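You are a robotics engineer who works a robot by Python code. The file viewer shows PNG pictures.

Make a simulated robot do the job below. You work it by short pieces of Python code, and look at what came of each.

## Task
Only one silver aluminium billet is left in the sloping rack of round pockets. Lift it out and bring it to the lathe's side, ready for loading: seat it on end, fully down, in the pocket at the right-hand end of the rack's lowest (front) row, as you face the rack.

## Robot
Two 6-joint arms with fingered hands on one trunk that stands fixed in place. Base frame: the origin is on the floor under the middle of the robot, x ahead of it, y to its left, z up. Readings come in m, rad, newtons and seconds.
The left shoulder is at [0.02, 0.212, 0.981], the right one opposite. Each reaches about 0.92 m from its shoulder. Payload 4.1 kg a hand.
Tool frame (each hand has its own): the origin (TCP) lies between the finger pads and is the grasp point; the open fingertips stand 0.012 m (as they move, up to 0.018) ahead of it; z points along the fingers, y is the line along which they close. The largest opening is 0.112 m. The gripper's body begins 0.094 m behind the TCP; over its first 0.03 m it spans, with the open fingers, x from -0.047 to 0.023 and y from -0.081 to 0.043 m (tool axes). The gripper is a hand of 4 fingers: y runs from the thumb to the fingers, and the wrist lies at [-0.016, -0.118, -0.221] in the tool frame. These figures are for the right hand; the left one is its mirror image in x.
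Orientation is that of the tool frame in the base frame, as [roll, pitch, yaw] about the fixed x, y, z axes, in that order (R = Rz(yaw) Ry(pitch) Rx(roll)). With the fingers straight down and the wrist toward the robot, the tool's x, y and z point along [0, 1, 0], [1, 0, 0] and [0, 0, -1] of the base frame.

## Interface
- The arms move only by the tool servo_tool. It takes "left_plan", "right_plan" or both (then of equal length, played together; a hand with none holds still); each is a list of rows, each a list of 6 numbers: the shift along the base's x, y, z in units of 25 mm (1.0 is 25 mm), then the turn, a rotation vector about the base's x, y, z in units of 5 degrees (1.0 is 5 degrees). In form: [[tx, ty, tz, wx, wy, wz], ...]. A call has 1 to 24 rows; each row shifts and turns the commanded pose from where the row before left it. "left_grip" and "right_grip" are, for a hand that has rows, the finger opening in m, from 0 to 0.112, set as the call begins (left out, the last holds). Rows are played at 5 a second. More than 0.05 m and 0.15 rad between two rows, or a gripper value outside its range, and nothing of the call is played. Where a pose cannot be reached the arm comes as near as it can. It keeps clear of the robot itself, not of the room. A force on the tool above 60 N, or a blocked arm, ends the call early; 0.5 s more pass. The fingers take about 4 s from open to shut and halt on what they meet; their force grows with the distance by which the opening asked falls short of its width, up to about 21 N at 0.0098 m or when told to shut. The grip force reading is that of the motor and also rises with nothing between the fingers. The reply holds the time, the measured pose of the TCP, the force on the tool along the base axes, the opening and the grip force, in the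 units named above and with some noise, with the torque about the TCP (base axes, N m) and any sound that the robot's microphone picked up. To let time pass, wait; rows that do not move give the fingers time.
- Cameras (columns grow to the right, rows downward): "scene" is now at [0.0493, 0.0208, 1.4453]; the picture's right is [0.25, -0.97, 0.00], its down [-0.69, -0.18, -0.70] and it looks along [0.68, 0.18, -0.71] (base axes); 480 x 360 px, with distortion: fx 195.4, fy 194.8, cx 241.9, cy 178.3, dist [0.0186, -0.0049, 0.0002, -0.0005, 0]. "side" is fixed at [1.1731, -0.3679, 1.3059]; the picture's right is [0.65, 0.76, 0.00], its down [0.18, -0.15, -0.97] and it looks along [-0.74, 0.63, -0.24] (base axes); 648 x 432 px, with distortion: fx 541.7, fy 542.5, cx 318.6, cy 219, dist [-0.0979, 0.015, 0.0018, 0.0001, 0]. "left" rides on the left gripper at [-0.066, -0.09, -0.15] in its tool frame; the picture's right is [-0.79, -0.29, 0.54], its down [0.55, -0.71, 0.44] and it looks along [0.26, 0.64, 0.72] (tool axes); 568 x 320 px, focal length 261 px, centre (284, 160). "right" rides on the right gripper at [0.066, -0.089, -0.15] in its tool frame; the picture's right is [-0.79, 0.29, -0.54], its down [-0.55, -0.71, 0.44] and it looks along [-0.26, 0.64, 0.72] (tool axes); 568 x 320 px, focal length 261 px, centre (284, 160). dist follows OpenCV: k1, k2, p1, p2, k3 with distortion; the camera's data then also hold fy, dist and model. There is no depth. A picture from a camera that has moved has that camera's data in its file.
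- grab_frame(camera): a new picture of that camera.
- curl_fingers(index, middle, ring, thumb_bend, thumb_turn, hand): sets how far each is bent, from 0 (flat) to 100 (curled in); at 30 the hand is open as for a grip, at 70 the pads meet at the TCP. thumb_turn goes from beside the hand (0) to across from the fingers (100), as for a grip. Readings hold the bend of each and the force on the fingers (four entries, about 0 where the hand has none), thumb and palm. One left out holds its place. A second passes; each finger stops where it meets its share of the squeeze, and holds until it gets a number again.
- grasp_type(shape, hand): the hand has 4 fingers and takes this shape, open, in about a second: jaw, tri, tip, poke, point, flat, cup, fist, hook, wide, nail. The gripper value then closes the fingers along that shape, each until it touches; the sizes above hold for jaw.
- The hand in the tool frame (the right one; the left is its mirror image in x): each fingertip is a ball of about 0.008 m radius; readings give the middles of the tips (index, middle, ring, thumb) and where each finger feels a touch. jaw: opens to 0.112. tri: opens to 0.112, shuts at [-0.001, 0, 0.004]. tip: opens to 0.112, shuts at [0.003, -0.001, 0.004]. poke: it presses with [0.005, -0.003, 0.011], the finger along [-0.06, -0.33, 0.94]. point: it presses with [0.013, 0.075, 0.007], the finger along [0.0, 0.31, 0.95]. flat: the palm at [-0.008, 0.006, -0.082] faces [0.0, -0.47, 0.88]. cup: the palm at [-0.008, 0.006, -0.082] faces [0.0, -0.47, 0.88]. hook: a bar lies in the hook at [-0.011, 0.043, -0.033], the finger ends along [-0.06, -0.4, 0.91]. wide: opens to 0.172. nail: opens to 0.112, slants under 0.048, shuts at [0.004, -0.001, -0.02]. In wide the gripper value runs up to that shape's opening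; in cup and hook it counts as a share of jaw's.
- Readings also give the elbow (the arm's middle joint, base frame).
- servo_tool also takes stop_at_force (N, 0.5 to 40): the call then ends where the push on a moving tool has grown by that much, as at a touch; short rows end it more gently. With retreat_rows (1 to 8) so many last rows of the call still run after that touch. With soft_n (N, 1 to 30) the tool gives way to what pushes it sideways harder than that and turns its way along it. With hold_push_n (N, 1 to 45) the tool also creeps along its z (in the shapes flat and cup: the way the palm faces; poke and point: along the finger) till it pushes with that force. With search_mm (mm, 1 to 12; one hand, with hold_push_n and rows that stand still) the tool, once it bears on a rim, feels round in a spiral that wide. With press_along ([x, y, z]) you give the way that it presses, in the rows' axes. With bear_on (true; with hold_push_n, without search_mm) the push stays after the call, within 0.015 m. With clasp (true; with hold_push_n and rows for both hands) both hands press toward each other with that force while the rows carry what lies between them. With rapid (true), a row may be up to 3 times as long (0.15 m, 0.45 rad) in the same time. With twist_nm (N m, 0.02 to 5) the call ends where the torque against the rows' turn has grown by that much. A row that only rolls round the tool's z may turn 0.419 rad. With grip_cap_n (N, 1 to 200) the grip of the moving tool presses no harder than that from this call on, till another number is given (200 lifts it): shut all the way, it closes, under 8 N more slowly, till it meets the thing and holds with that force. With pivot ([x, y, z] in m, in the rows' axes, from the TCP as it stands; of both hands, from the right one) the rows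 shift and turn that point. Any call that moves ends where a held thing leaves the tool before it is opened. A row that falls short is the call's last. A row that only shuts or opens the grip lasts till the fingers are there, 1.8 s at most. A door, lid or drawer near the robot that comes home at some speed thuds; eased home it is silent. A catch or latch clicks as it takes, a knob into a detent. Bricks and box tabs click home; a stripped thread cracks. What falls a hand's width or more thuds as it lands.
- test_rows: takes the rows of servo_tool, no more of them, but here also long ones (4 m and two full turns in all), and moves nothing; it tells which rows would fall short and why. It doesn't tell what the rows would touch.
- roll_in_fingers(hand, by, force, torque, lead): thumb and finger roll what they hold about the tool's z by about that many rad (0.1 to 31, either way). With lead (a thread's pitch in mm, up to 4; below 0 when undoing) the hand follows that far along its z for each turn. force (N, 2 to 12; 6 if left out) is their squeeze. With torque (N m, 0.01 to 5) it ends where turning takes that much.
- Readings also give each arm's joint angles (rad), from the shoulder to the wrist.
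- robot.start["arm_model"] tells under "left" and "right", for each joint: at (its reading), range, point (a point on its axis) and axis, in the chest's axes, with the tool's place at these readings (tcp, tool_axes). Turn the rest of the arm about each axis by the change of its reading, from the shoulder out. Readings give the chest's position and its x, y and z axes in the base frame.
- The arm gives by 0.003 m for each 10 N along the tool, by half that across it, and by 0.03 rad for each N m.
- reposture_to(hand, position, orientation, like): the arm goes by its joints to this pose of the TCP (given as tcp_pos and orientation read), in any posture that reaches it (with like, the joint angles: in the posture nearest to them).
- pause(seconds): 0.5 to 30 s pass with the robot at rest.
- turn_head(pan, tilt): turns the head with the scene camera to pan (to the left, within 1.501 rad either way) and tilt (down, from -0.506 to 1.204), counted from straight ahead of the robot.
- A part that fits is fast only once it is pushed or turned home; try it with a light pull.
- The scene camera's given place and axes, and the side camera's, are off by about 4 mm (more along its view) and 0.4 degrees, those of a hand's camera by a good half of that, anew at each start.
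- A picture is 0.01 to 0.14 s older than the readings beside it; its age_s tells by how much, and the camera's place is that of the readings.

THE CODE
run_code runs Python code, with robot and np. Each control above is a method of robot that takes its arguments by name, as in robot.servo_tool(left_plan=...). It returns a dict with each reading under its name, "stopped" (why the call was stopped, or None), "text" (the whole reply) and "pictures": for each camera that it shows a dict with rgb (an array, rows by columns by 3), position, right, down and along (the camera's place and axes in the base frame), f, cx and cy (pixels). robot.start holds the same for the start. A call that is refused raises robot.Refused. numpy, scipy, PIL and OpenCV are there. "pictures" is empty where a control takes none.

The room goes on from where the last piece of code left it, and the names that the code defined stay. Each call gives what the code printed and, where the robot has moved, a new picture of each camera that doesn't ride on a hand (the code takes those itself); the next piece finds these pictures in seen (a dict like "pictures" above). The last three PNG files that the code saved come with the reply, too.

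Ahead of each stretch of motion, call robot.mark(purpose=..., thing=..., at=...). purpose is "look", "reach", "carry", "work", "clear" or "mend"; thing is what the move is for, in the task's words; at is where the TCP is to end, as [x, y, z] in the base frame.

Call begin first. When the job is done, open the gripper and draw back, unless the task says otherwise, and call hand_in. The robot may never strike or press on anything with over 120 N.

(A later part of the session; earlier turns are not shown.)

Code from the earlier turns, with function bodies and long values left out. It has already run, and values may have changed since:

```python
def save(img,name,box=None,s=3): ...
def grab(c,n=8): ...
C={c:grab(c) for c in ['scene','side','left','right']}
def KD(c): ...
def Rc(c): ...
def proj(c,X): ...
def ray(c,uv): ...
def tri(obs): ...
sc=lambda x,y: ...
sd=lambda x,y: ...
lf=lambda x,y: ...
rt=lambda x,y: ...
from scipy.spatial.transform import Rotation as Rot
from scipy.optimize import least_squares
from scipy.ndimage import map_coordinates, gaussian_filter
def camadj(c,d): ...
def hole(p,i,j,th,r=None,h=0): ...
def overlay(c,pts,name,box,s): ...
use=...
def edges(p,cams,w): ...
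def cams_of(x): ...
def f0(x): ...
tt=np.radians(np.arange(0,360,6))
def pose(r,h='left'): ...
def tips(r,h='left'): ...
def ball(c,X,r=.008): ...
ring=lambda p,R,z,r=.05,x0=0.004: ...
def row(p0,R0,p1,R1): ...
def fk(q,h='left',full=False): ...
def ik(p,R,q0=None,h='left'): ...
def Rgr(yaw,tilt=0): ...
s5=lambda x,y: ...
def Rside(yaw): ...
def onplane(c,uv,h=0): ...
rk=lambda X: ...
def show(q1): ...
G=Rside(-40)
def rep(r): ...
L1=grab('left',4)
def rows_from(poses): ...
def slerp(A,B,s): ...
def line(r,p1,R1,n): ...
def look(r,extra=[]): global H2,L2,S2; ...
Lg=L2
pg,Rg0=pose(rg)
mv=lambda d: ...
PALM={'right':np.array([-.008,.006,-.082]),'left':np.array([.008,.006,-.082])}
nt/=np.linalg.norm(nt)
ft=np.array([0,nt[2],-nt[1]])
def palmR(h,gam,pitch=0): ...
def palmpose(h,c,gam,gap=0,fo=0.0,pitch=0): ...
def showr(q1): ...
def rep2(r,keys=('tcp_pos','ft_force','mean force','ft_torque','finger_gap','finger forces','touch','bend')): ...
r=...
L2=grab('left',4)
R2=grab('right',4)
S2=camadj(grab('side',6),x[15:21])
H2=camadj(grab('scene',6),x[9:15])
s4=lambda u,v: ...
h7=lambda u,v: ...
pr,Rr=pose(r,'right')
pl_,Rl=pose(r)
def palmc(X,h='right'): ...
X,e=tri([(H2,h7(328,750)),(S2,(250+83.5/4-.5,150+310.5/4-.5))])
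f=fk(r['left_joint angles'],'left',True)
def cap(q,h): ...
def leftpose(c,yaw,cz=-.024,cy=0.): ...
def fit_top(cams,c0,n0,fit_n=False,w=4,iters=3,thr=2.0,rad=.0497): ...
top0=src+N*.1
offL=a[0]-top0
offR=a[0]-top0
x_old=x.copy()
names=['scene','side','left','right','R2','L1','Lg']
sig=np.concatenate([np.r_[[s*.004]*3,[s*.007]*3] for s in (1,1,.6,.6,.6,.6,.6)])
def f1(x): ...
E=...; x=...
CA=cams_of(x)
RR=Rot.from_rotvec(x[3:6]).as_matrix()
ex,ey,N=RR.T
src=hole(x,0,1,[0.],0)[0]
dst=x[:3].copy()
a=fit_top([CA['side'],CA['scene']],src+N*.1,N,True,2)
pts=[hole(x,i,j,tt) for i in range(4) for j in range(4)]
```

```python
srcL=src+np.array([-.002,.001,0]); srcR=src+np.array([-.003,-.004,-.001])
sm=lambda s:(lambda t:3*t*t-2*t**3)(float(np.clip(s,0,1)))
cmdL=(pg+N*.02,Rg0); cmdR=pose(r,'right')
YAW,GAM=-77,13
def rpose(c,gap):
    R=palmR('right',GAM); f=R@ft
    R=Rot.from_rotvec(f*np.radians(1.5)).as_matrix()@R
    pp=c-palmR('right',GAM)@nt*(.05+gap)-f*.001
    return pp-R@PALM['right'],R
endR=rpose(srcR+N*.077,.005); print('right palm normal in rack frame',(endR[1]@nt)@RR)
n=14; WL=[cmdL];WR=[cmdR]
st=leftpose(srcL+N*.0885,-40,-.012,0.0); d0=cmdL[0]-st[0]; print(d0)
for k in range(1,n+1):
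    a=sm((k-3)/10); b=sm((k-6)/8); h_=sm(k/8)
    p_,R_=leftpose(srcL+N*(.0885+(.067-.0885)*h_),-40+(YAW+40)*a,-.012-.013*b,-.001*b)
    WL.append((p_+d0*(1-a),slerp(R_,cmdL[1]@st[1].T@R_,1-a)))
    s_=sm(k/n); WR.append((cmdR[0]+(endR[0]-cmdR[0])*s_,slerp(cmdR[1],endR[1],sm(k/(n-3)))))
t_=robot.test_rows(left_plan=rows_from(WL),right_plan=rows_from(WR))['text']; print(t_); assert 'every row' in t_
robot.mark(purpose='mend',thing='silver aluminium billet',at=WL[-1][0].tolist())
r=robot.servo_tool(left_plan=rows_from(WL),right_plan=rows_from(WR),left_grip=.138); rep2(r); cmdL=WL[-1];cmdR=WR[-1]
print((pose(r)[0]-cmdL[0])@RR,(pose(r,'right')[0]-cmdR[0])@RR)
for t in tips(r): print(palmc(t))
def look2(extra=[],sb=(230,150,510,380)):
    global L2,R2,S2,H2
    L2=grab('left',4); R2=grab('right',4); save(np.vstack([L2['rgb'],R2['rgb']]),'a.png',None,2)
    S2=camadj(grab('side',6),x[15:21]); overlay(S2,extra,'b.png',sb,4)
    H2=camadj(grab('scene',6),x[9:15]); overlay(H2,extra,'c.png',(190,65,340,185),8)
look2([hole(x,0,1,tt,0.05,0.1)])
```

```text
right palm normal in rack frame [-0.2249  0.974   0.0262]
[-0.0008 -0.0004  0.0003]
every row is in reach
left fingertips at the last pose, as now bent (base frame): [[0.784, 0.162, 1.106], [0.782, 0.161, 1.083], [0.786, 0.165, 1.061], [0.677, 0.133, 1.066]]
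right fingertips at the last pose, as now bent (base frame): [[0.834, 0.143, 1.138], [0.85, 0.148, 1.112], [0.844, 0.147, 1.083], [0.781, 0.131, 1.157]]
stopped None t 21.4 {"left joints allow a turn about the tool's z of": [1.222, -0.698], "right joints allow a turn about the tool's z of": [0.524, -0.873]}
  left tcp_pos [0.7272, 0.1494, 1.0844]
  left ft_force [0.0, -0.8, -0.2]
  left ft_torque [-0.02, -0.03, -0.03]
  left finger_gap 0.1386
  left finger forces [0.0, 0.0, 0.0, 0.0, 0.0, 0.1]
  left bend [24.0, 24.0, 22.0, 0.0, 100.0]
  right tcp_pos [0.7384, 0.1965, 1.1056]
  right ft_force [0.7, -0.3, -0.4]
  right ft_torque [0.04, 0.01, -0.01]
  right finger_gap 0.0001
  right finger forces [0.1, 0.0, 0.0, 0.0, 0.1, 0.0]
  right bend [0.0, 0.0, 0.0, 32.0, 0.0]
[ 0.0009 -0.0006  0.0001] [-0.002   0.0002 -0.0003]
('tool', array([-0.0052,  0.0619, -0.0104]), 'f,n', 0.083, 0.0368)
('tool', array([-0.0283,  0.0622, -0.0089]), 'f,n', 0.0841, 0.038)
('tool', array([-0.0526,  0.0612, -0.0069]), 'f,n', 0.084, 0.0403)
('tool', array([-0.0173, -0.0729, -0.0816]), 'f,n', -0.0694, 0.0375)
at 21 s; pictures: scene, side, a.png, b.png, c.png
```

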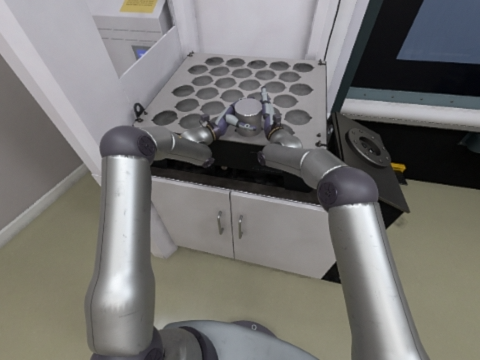

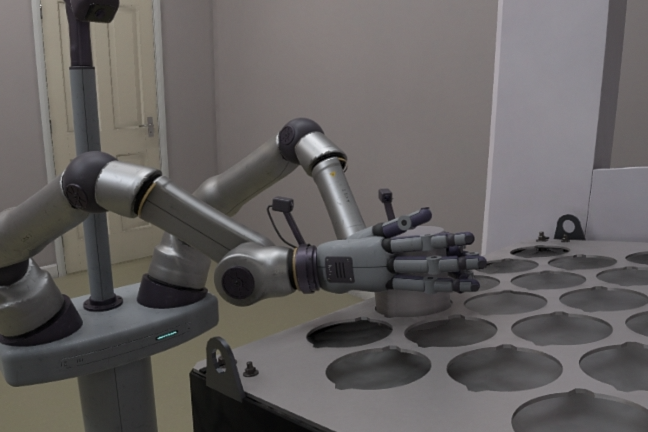

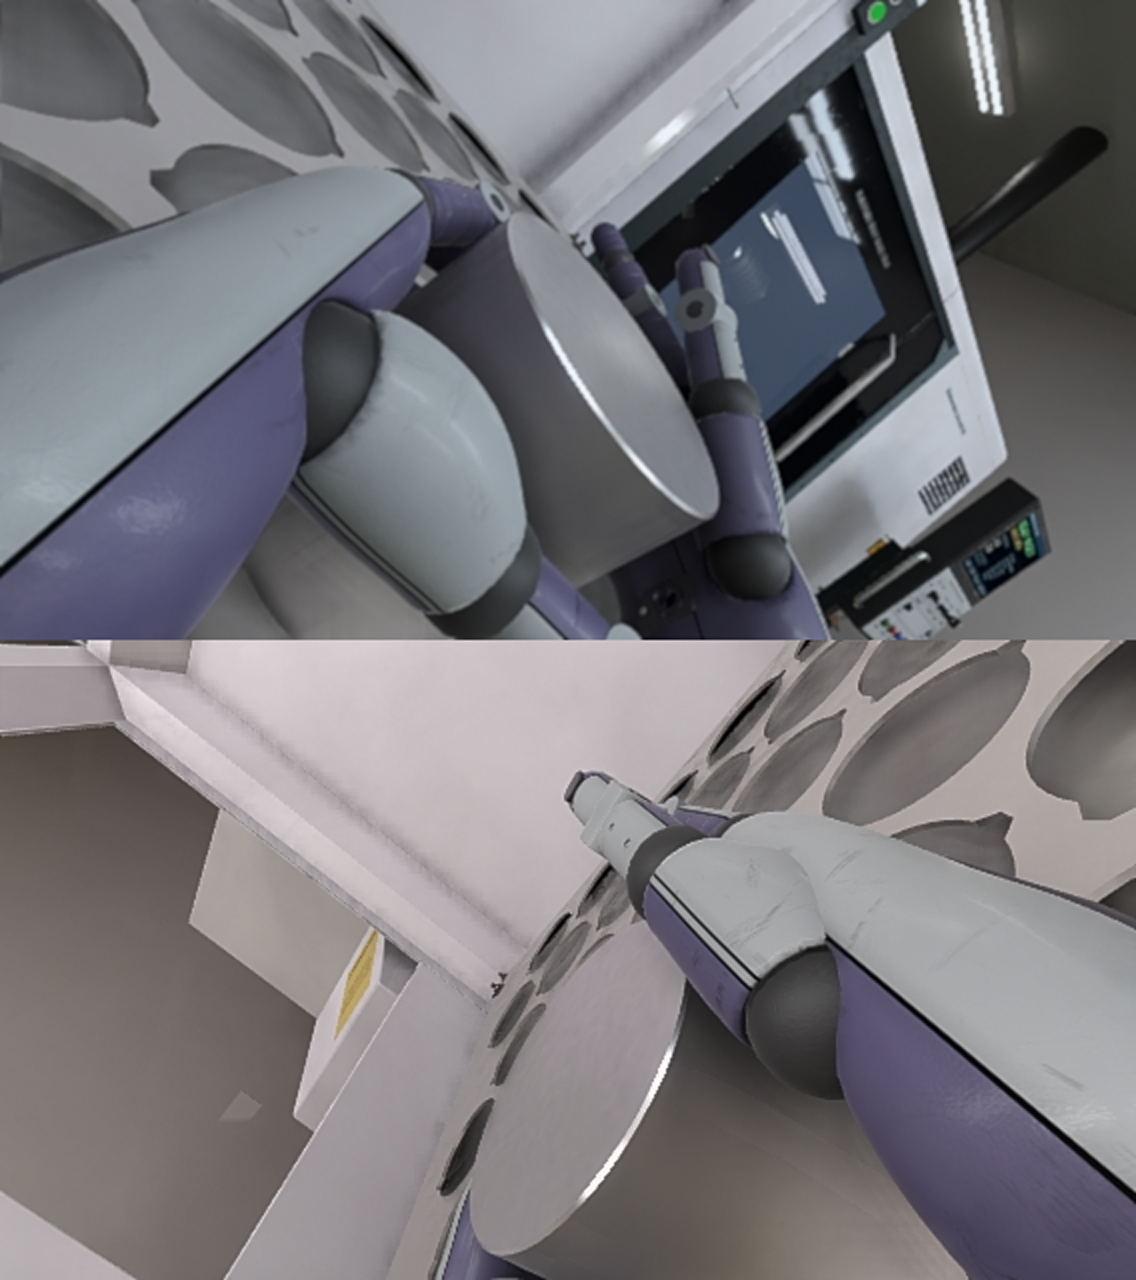

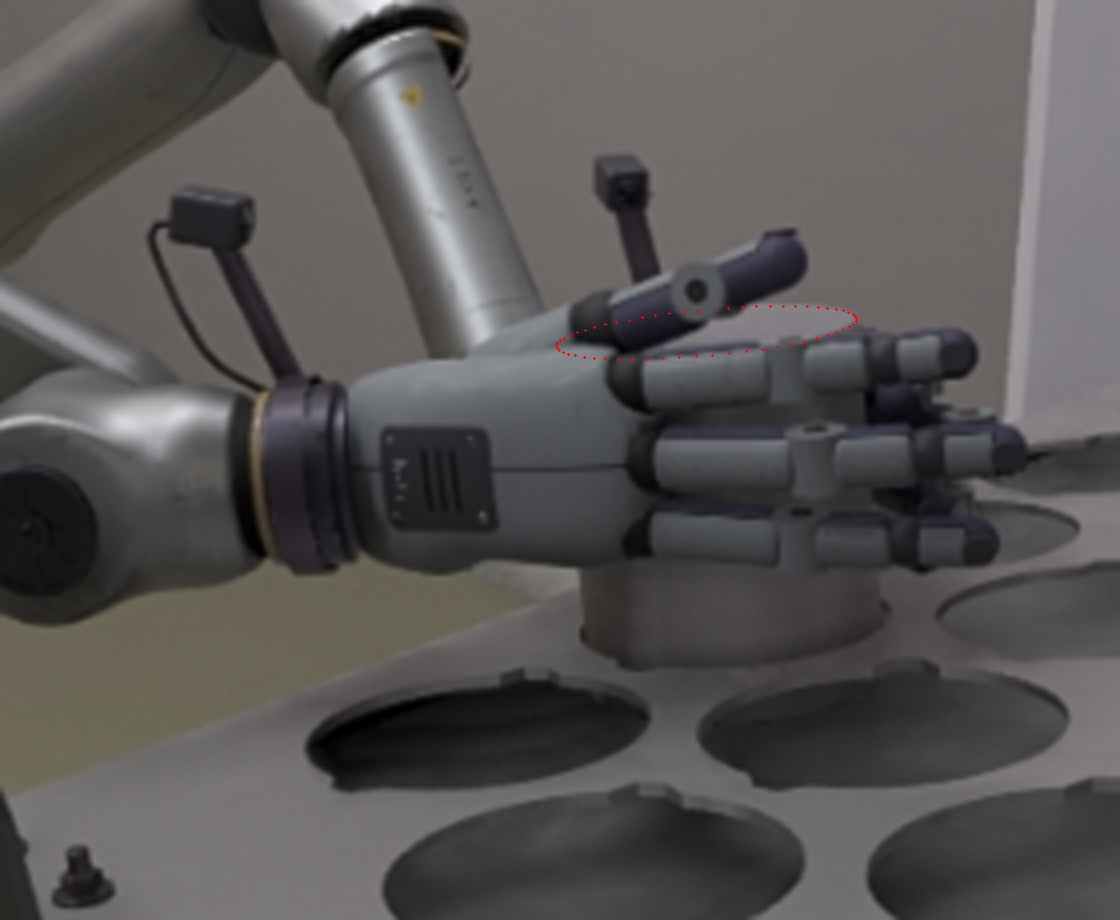

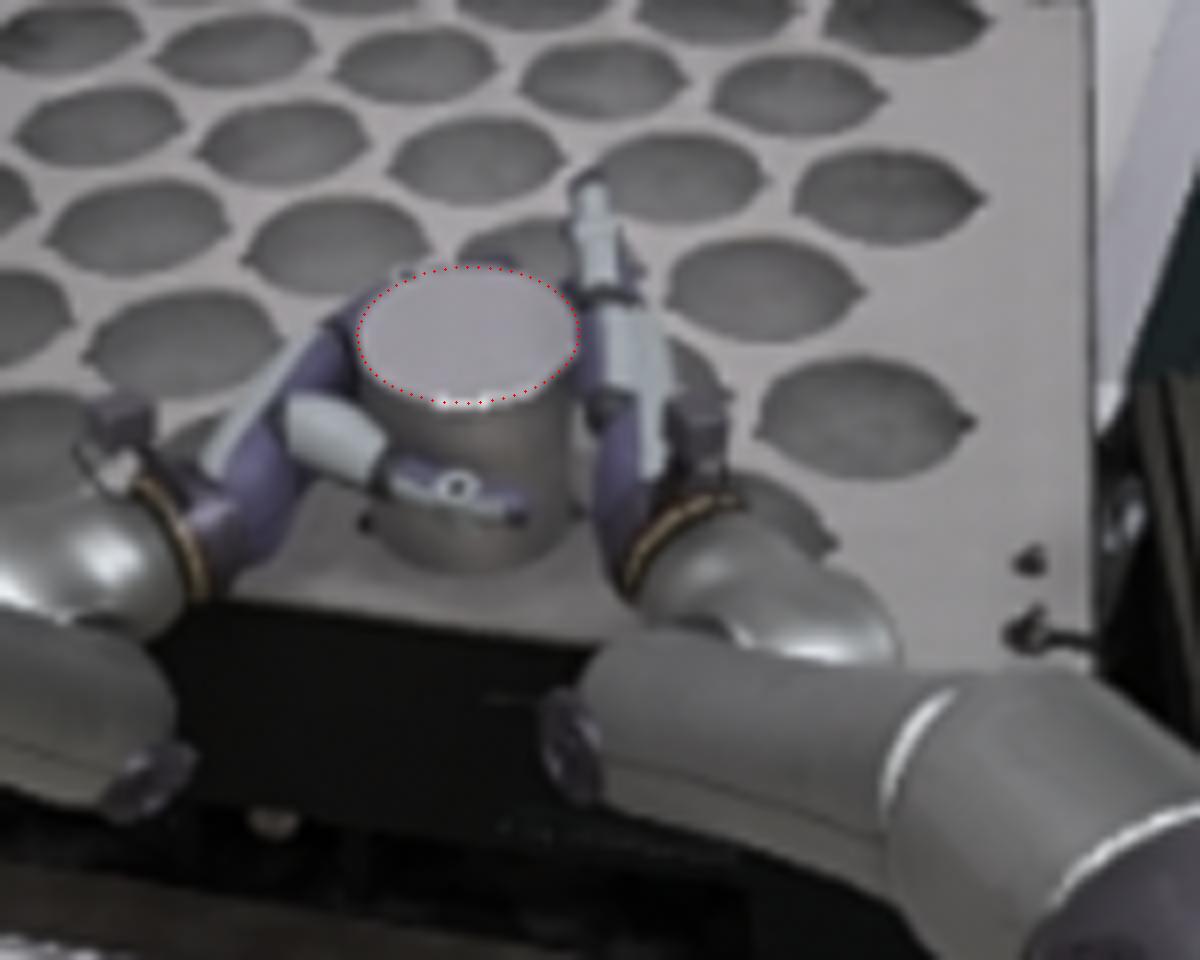

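```python
nR=palmR('right',GAM)@nt; fR=palmR('right',GAM)@ft; B=np.c_[fR,nR,N]
def both(dl,dr,**kw):
    global r,cmdL,cmdR
    r=robot.servo_tool(left_plan=[mv(d) for d in dl],right_plan=[mv(d) for d in dr],**kw)
    cmdL=(cmdL[0]+np.sum(dl,0),cmdL[1]); cmdR=(cmdR[0]+np.sum(dr,0),cmdR[1])
    rep2(r,('finger_gap','grasp_force','finger forces','touch','ft_torque'))
    for h,c in (('left',cmdL),('right',cmdR)):
        F=np.array(r.get(h+'_mean force',r[h+'_ft_force'])); print(h,'F(f,n,N)',(F@B).round(1),'defl',(pose(r,h)[0]-c[0])@B,'rot',(np.degrees(Rot.from_matrix(pose(r,h)[1]@c[1].T).as_rotvec())@B).round(1))
Z=np.zeros(3)
both([Z]*7,[nR*.003,nR*.003,nR*.002,nR*.001,Z,Z,Z],left_grip=0.0)
look2([hole(x,0,1,tt,0.05,0.1)])
```

```text
stopped None t 23.3 {"left joints allow a turn about the tool's z of": [1.222, -0.698], "right joints allow a turn about the tool's z of": [0.524, -0.873]}
  left finger_gap 0.1228
  left grasp_force 4.3
  left finger forces [0.1, 1.1, 0.2, 0.0, 0.1, 0.1]
  left touch [None, [0.0111, 0.051, -0.0165], None, None]
  left ft_torque [-0.02, -0.01, 0.0]
  right finger_gap 0.0001
  right grasp_force 0.0
  right finger forces [0.0, 0.1, 0.0, 0.0, 5.5, 0.0]
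  right touch [None, None, None, [0.0132, -0.0058, -0.0818]]
  right ft_torque [-0.1, 0.03, -0.03]
left F(f,n,N) [ 0.8  0.2 -0.1] defl [ 0.0005 -0.     -0.0004] rot [-0.1 -0.1  0.5]
right F(f,n,N) [-2.9 -4.5  2.3] defl [-0.0012 -0.0019  0.0008] rot [-0.1 -0.2  0.1]
at 24 s; pictures: scene, side, a.png, b.png, c.png
```

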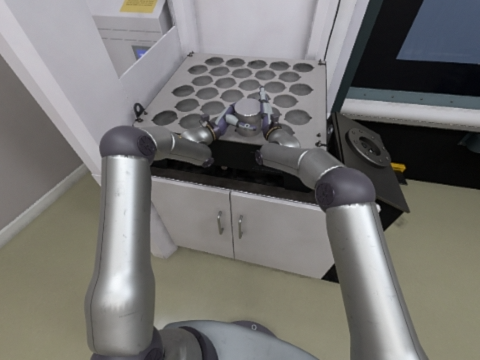

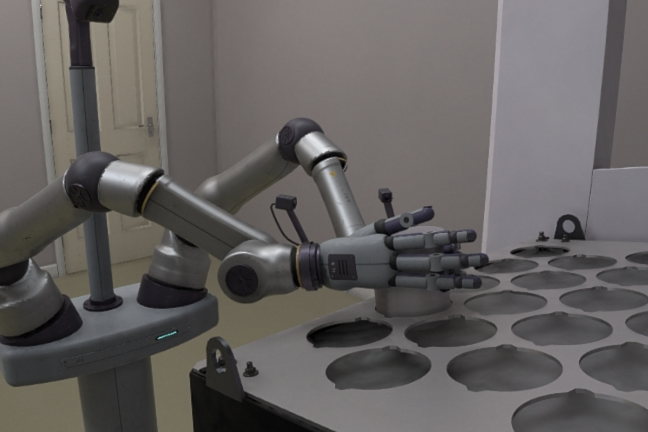

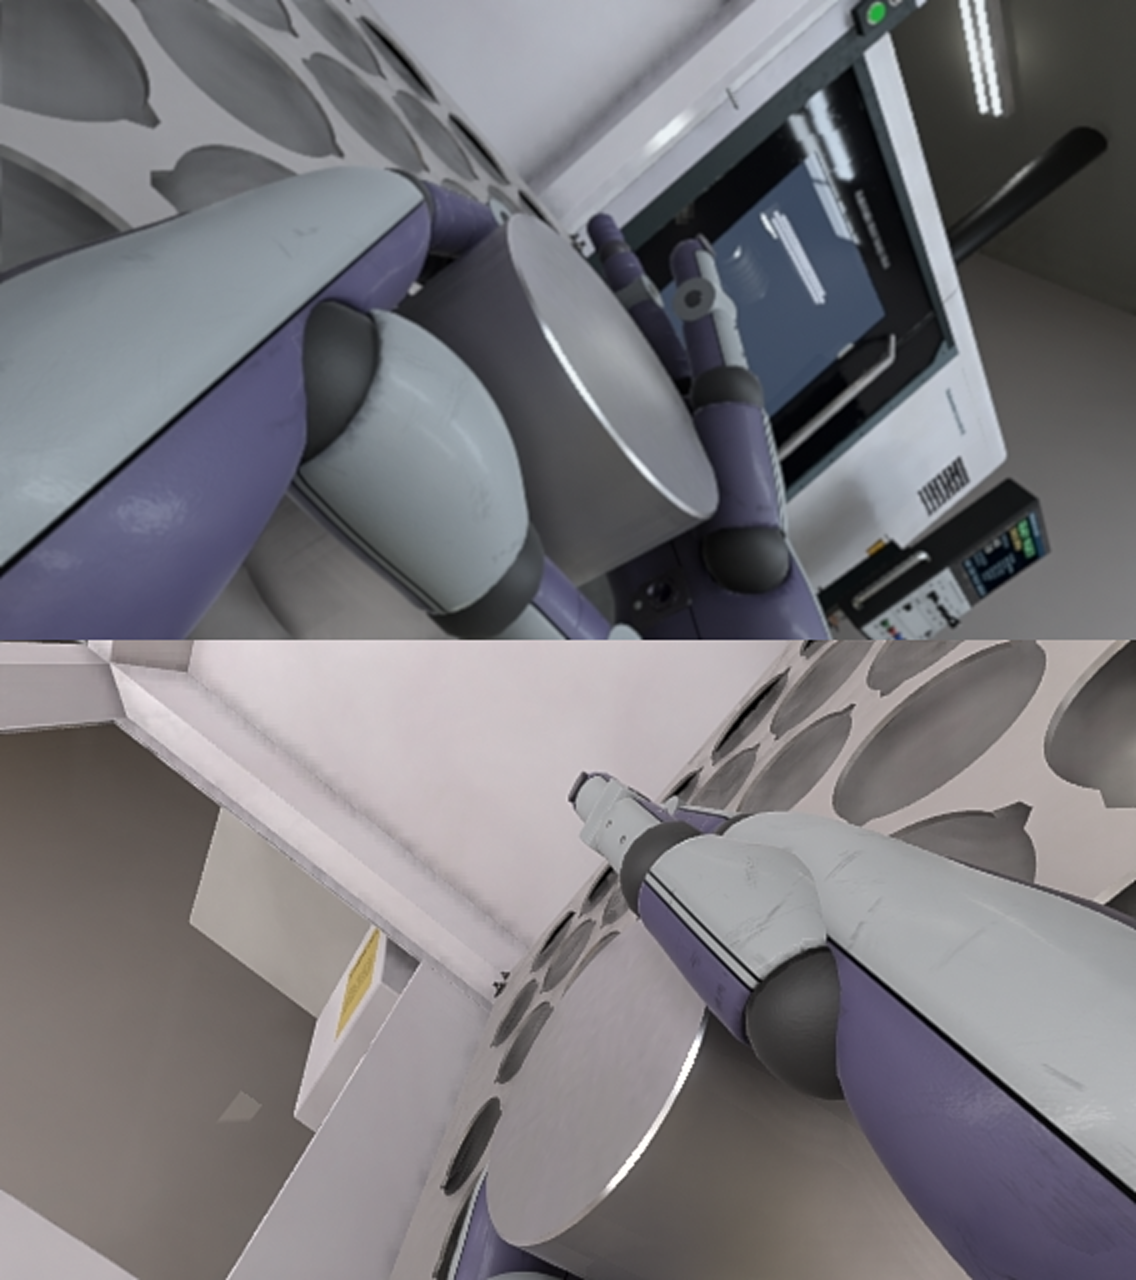

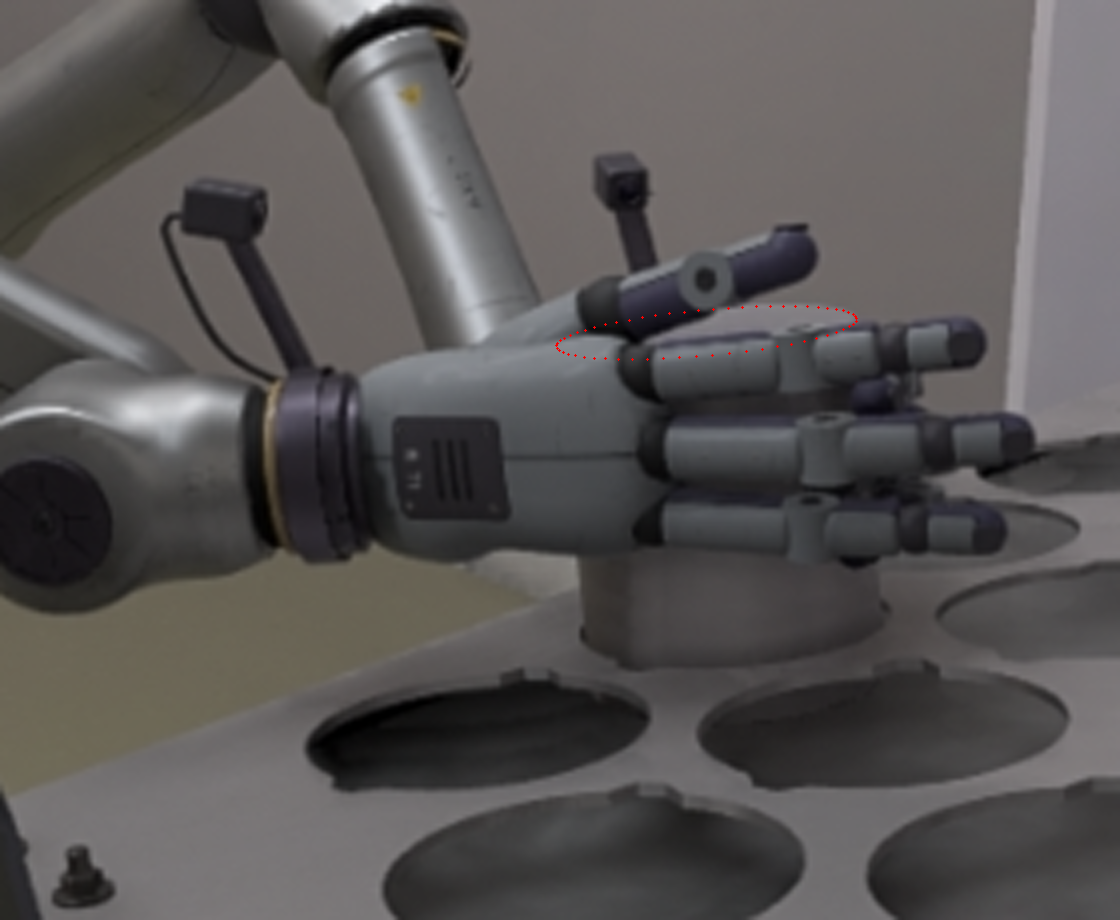

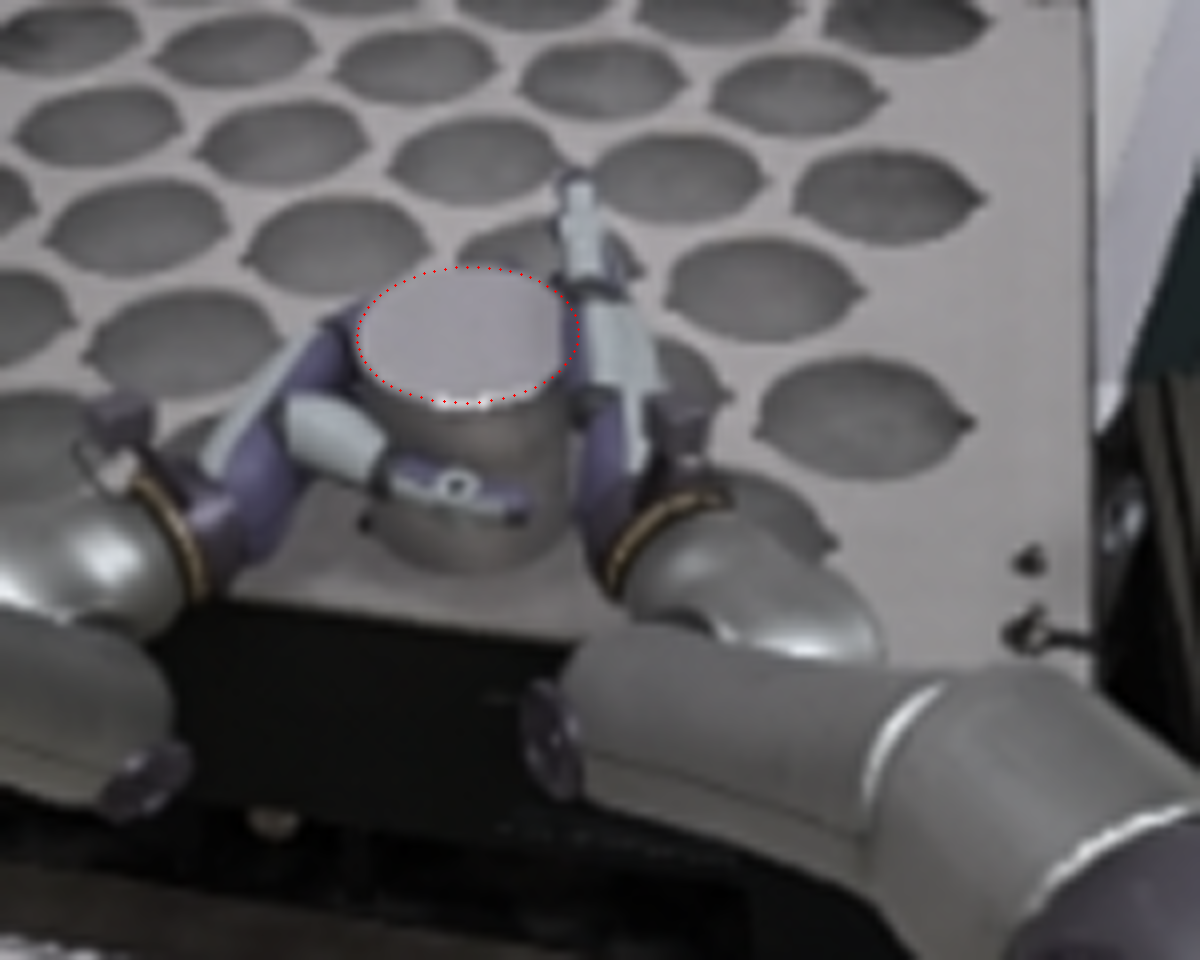

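```python
r=robot.curl_fingers(thumb_bend=0,hand='right')
def st_():
    rep2(r,('finger_gap','grasp_force','finger forces','touch','fingertips','bend','ft_torque'))
    for h,c in (('left',cmdL),('right',cmdR)):
        F=np.array(r.get(h+'_mean force',r[h+'_ft_force'])); print(h,'F(f,n,N)',(F@B).round(1),'defl',(pose(r,h)[0]-c[0])@B,'rot',(np.degrees(Rot.from_matrix(pose(r,h)[1]@c[1].T).as_rotvec())@B).round(1))
st_(); look2([hole(x,0,1,tt,0.05,0.1)])
```

```text
stopped None t 24.9 {}
  left finger_gap 0.089
  left grasp_force 21.4
  left finger forces [23.4, 17.9, 3.5, 0.1, 40.0, 0.0]
  left touch [[-0.0119, 0.0492, -0.0224], [0.011, 0.0464, -0.0031], [0.0344, 0.0489, -0.019], [-0.0012, -0.0492, -0.0356]]
  left fingertips [[-0.0105, 0.0552, 0.0032], [0.0109, 0.0476, 0.0049], [0.0335, 0.0522, 0.0007], [0.0013, -0.0601, 0.0028]]
  left bend [37.0, 41.0, 39.0, 37.0, 99.0]
  left ft_torque [0.11, -0.35, -0.19]
  right finger_gap 0.1239
  right grasp_force 0.1
  right finger forces [0.0, 0.0, 0.1, 0.1, 0.0, 0.0]
  right fingertips [[0.0177, 0.1081, -0.029], [-0.0105, 0.1182, -0.0231], [-0.0399, 0.1078, -0.0266], [0.1066, 0.0087, -0.068]]
  right bend [0.0, 0.0, 0.0, 5.0, 7.0]
  right ft_torque [-0.03, 0.0, -0.02]
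left F(f,n,N) [ 6.6  0.7 -1.2] defl [ 0.0021  0.0017 -0.0008] rot [-0.1 -0.6  0.3]
right F(f,n,N) [-1.2 -1.8  0.7] defl [-0.0004 -0.0004  0.0005] rot [-0.1 -0.1  0.2]
at 25 s; pictures: scene, side, a.png, b.png, c.png
```

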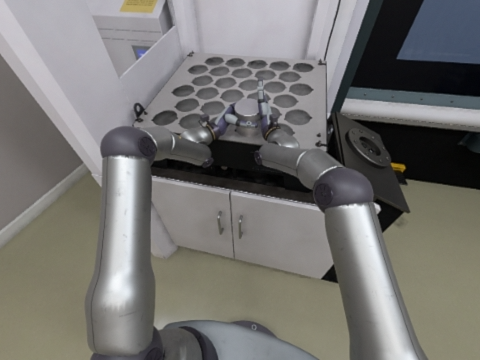

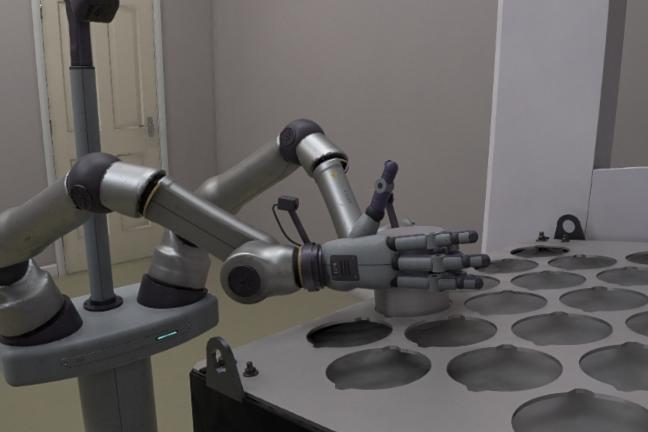

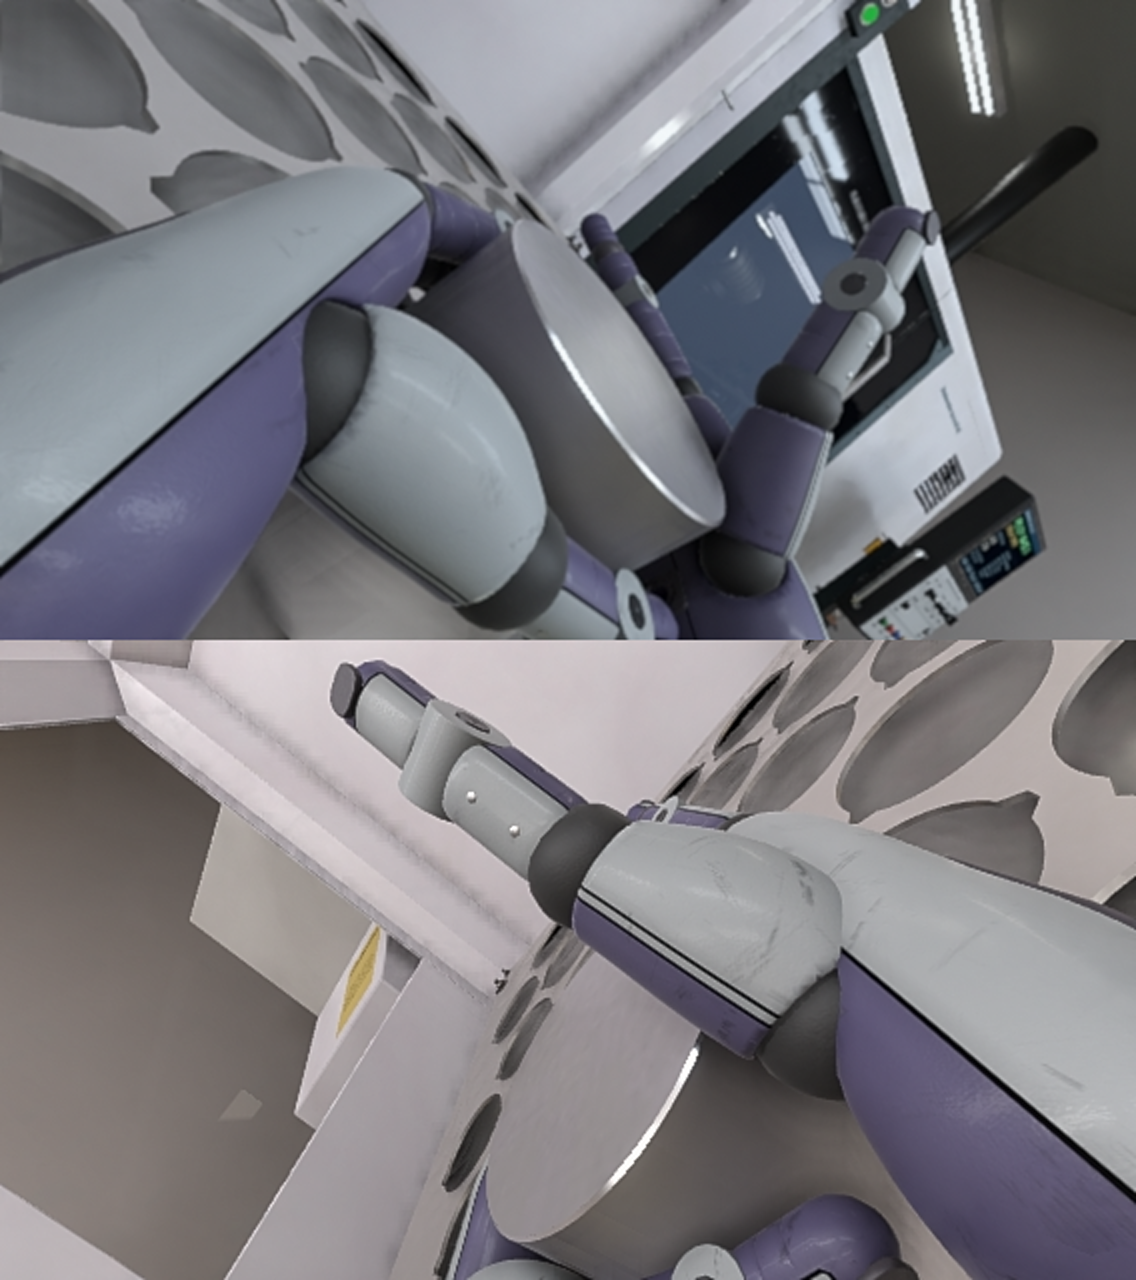

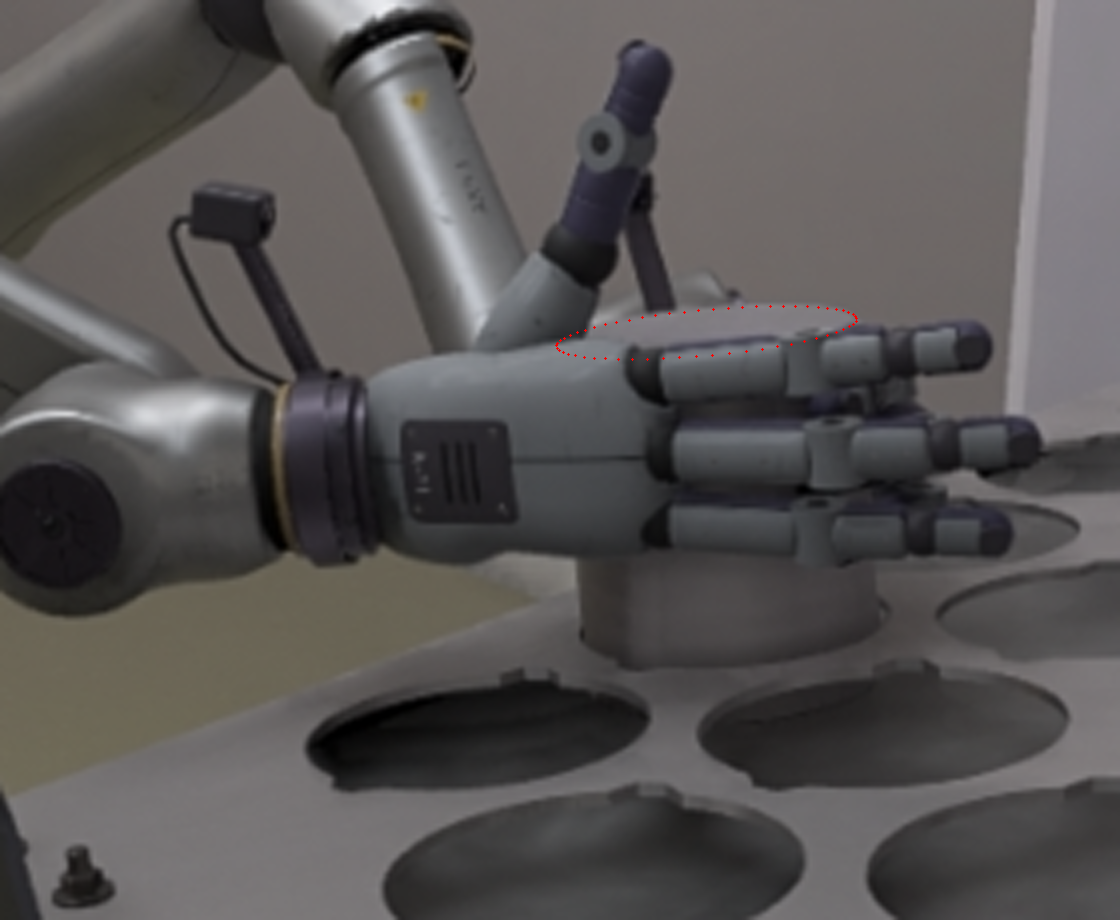

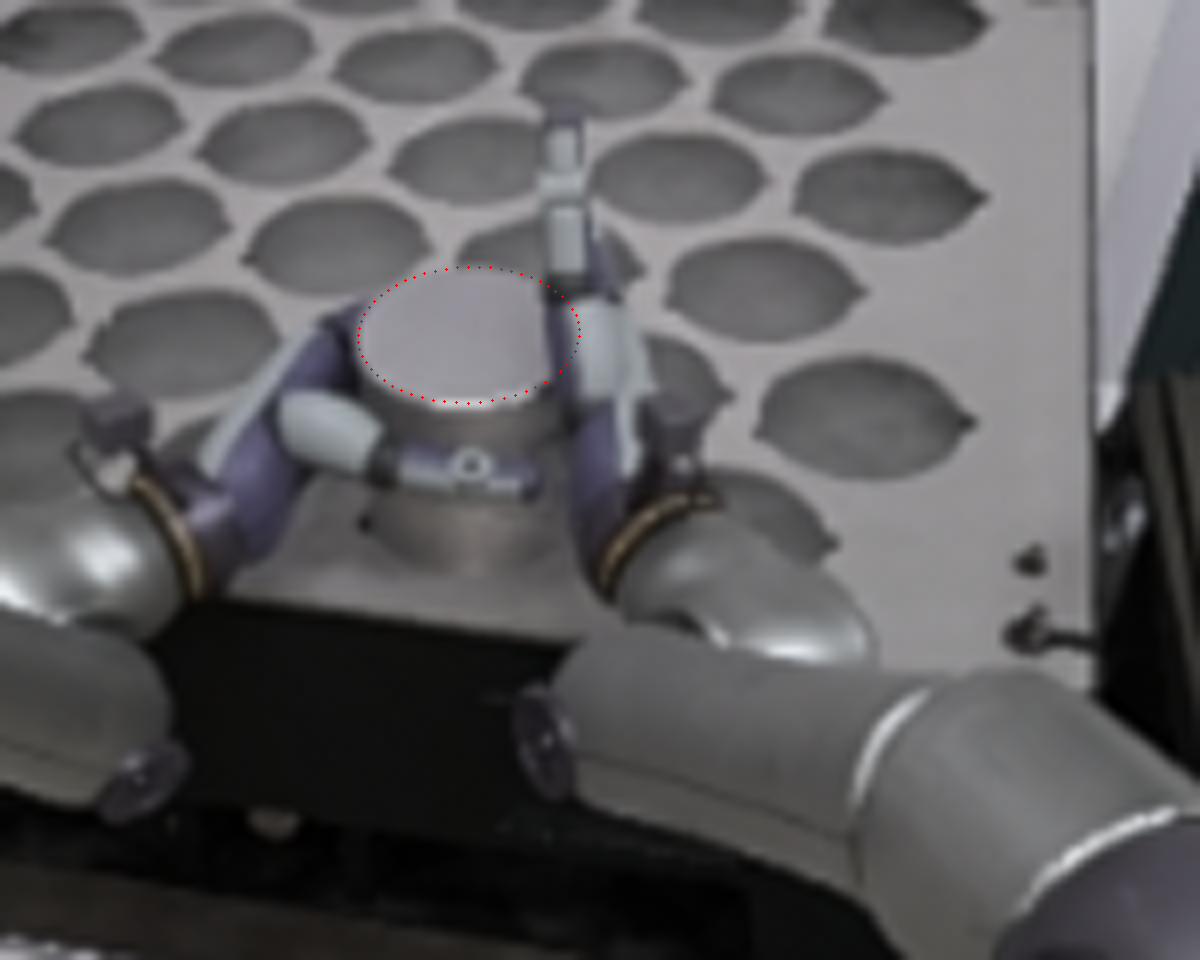

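```python
robot.mark(purpose='carry',thing='silver aluminium billet',at=(cmdL[0]+dst-src).tolist())
both([-nR*.001+fR*.0005]*3,[nR*.002]*3)
r0=r; L00=grab('left',4); R00=grab('right',4)
FR=np.array(r['right_ft_force'])@B
if r['stopped'] is None and -25<FR[1]<-6 and r['left_finger forces'][4]>30:
    up=[N*d for d in (.002,.004,.005,.005,.003)]
    both(up,up)
look2([hole(x,0,1,tt,0.05,0.1)+pose(r)[0]-pose(r0)[0]])
```

```text
stopped None t 26.0 {"left joints allow a turn about the tool's z of": [1.222, -0.698], "right joints allow a turn about the tool's z of": [0.524, -0.873]}
  left finger_gap 0.0896
  left grasp_force 21.4
  left finger forces [20.0, 14.7, 3.5, 0.0, 45.8, 0.1]
  left touch [[-0.0116, 0.0488, -0.024], [0.0109, 0.0449, -0.0037], [0.0334, 0.0484, -0.0193], [-0.0019, -0.0492, -0.0365]]
  left ft_torque [0.02, -0.51, -0.09]
  right finger_gap 0.1817
  right grasp_force 2.6
  right finger forces [0.1, 0.1, 0.0, 0.1, 0.0, 5.7]
  right ft_torque [-0.07, -0.07, 0.19]
left F(f,n,N) [-3.9 10.9  0.7] defl [0.0009 0.0041 0.0003] rot [-0.1 -0.8  0.5]
right F(f,n,N) [ 1.3 -4.9 -0.1] defl [-0.0017 -0.0027  0.0001] rot [-0.1 -0.1  0.3]
at 26 s; pictures: scene, side, a.png, b.png, c.png
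```

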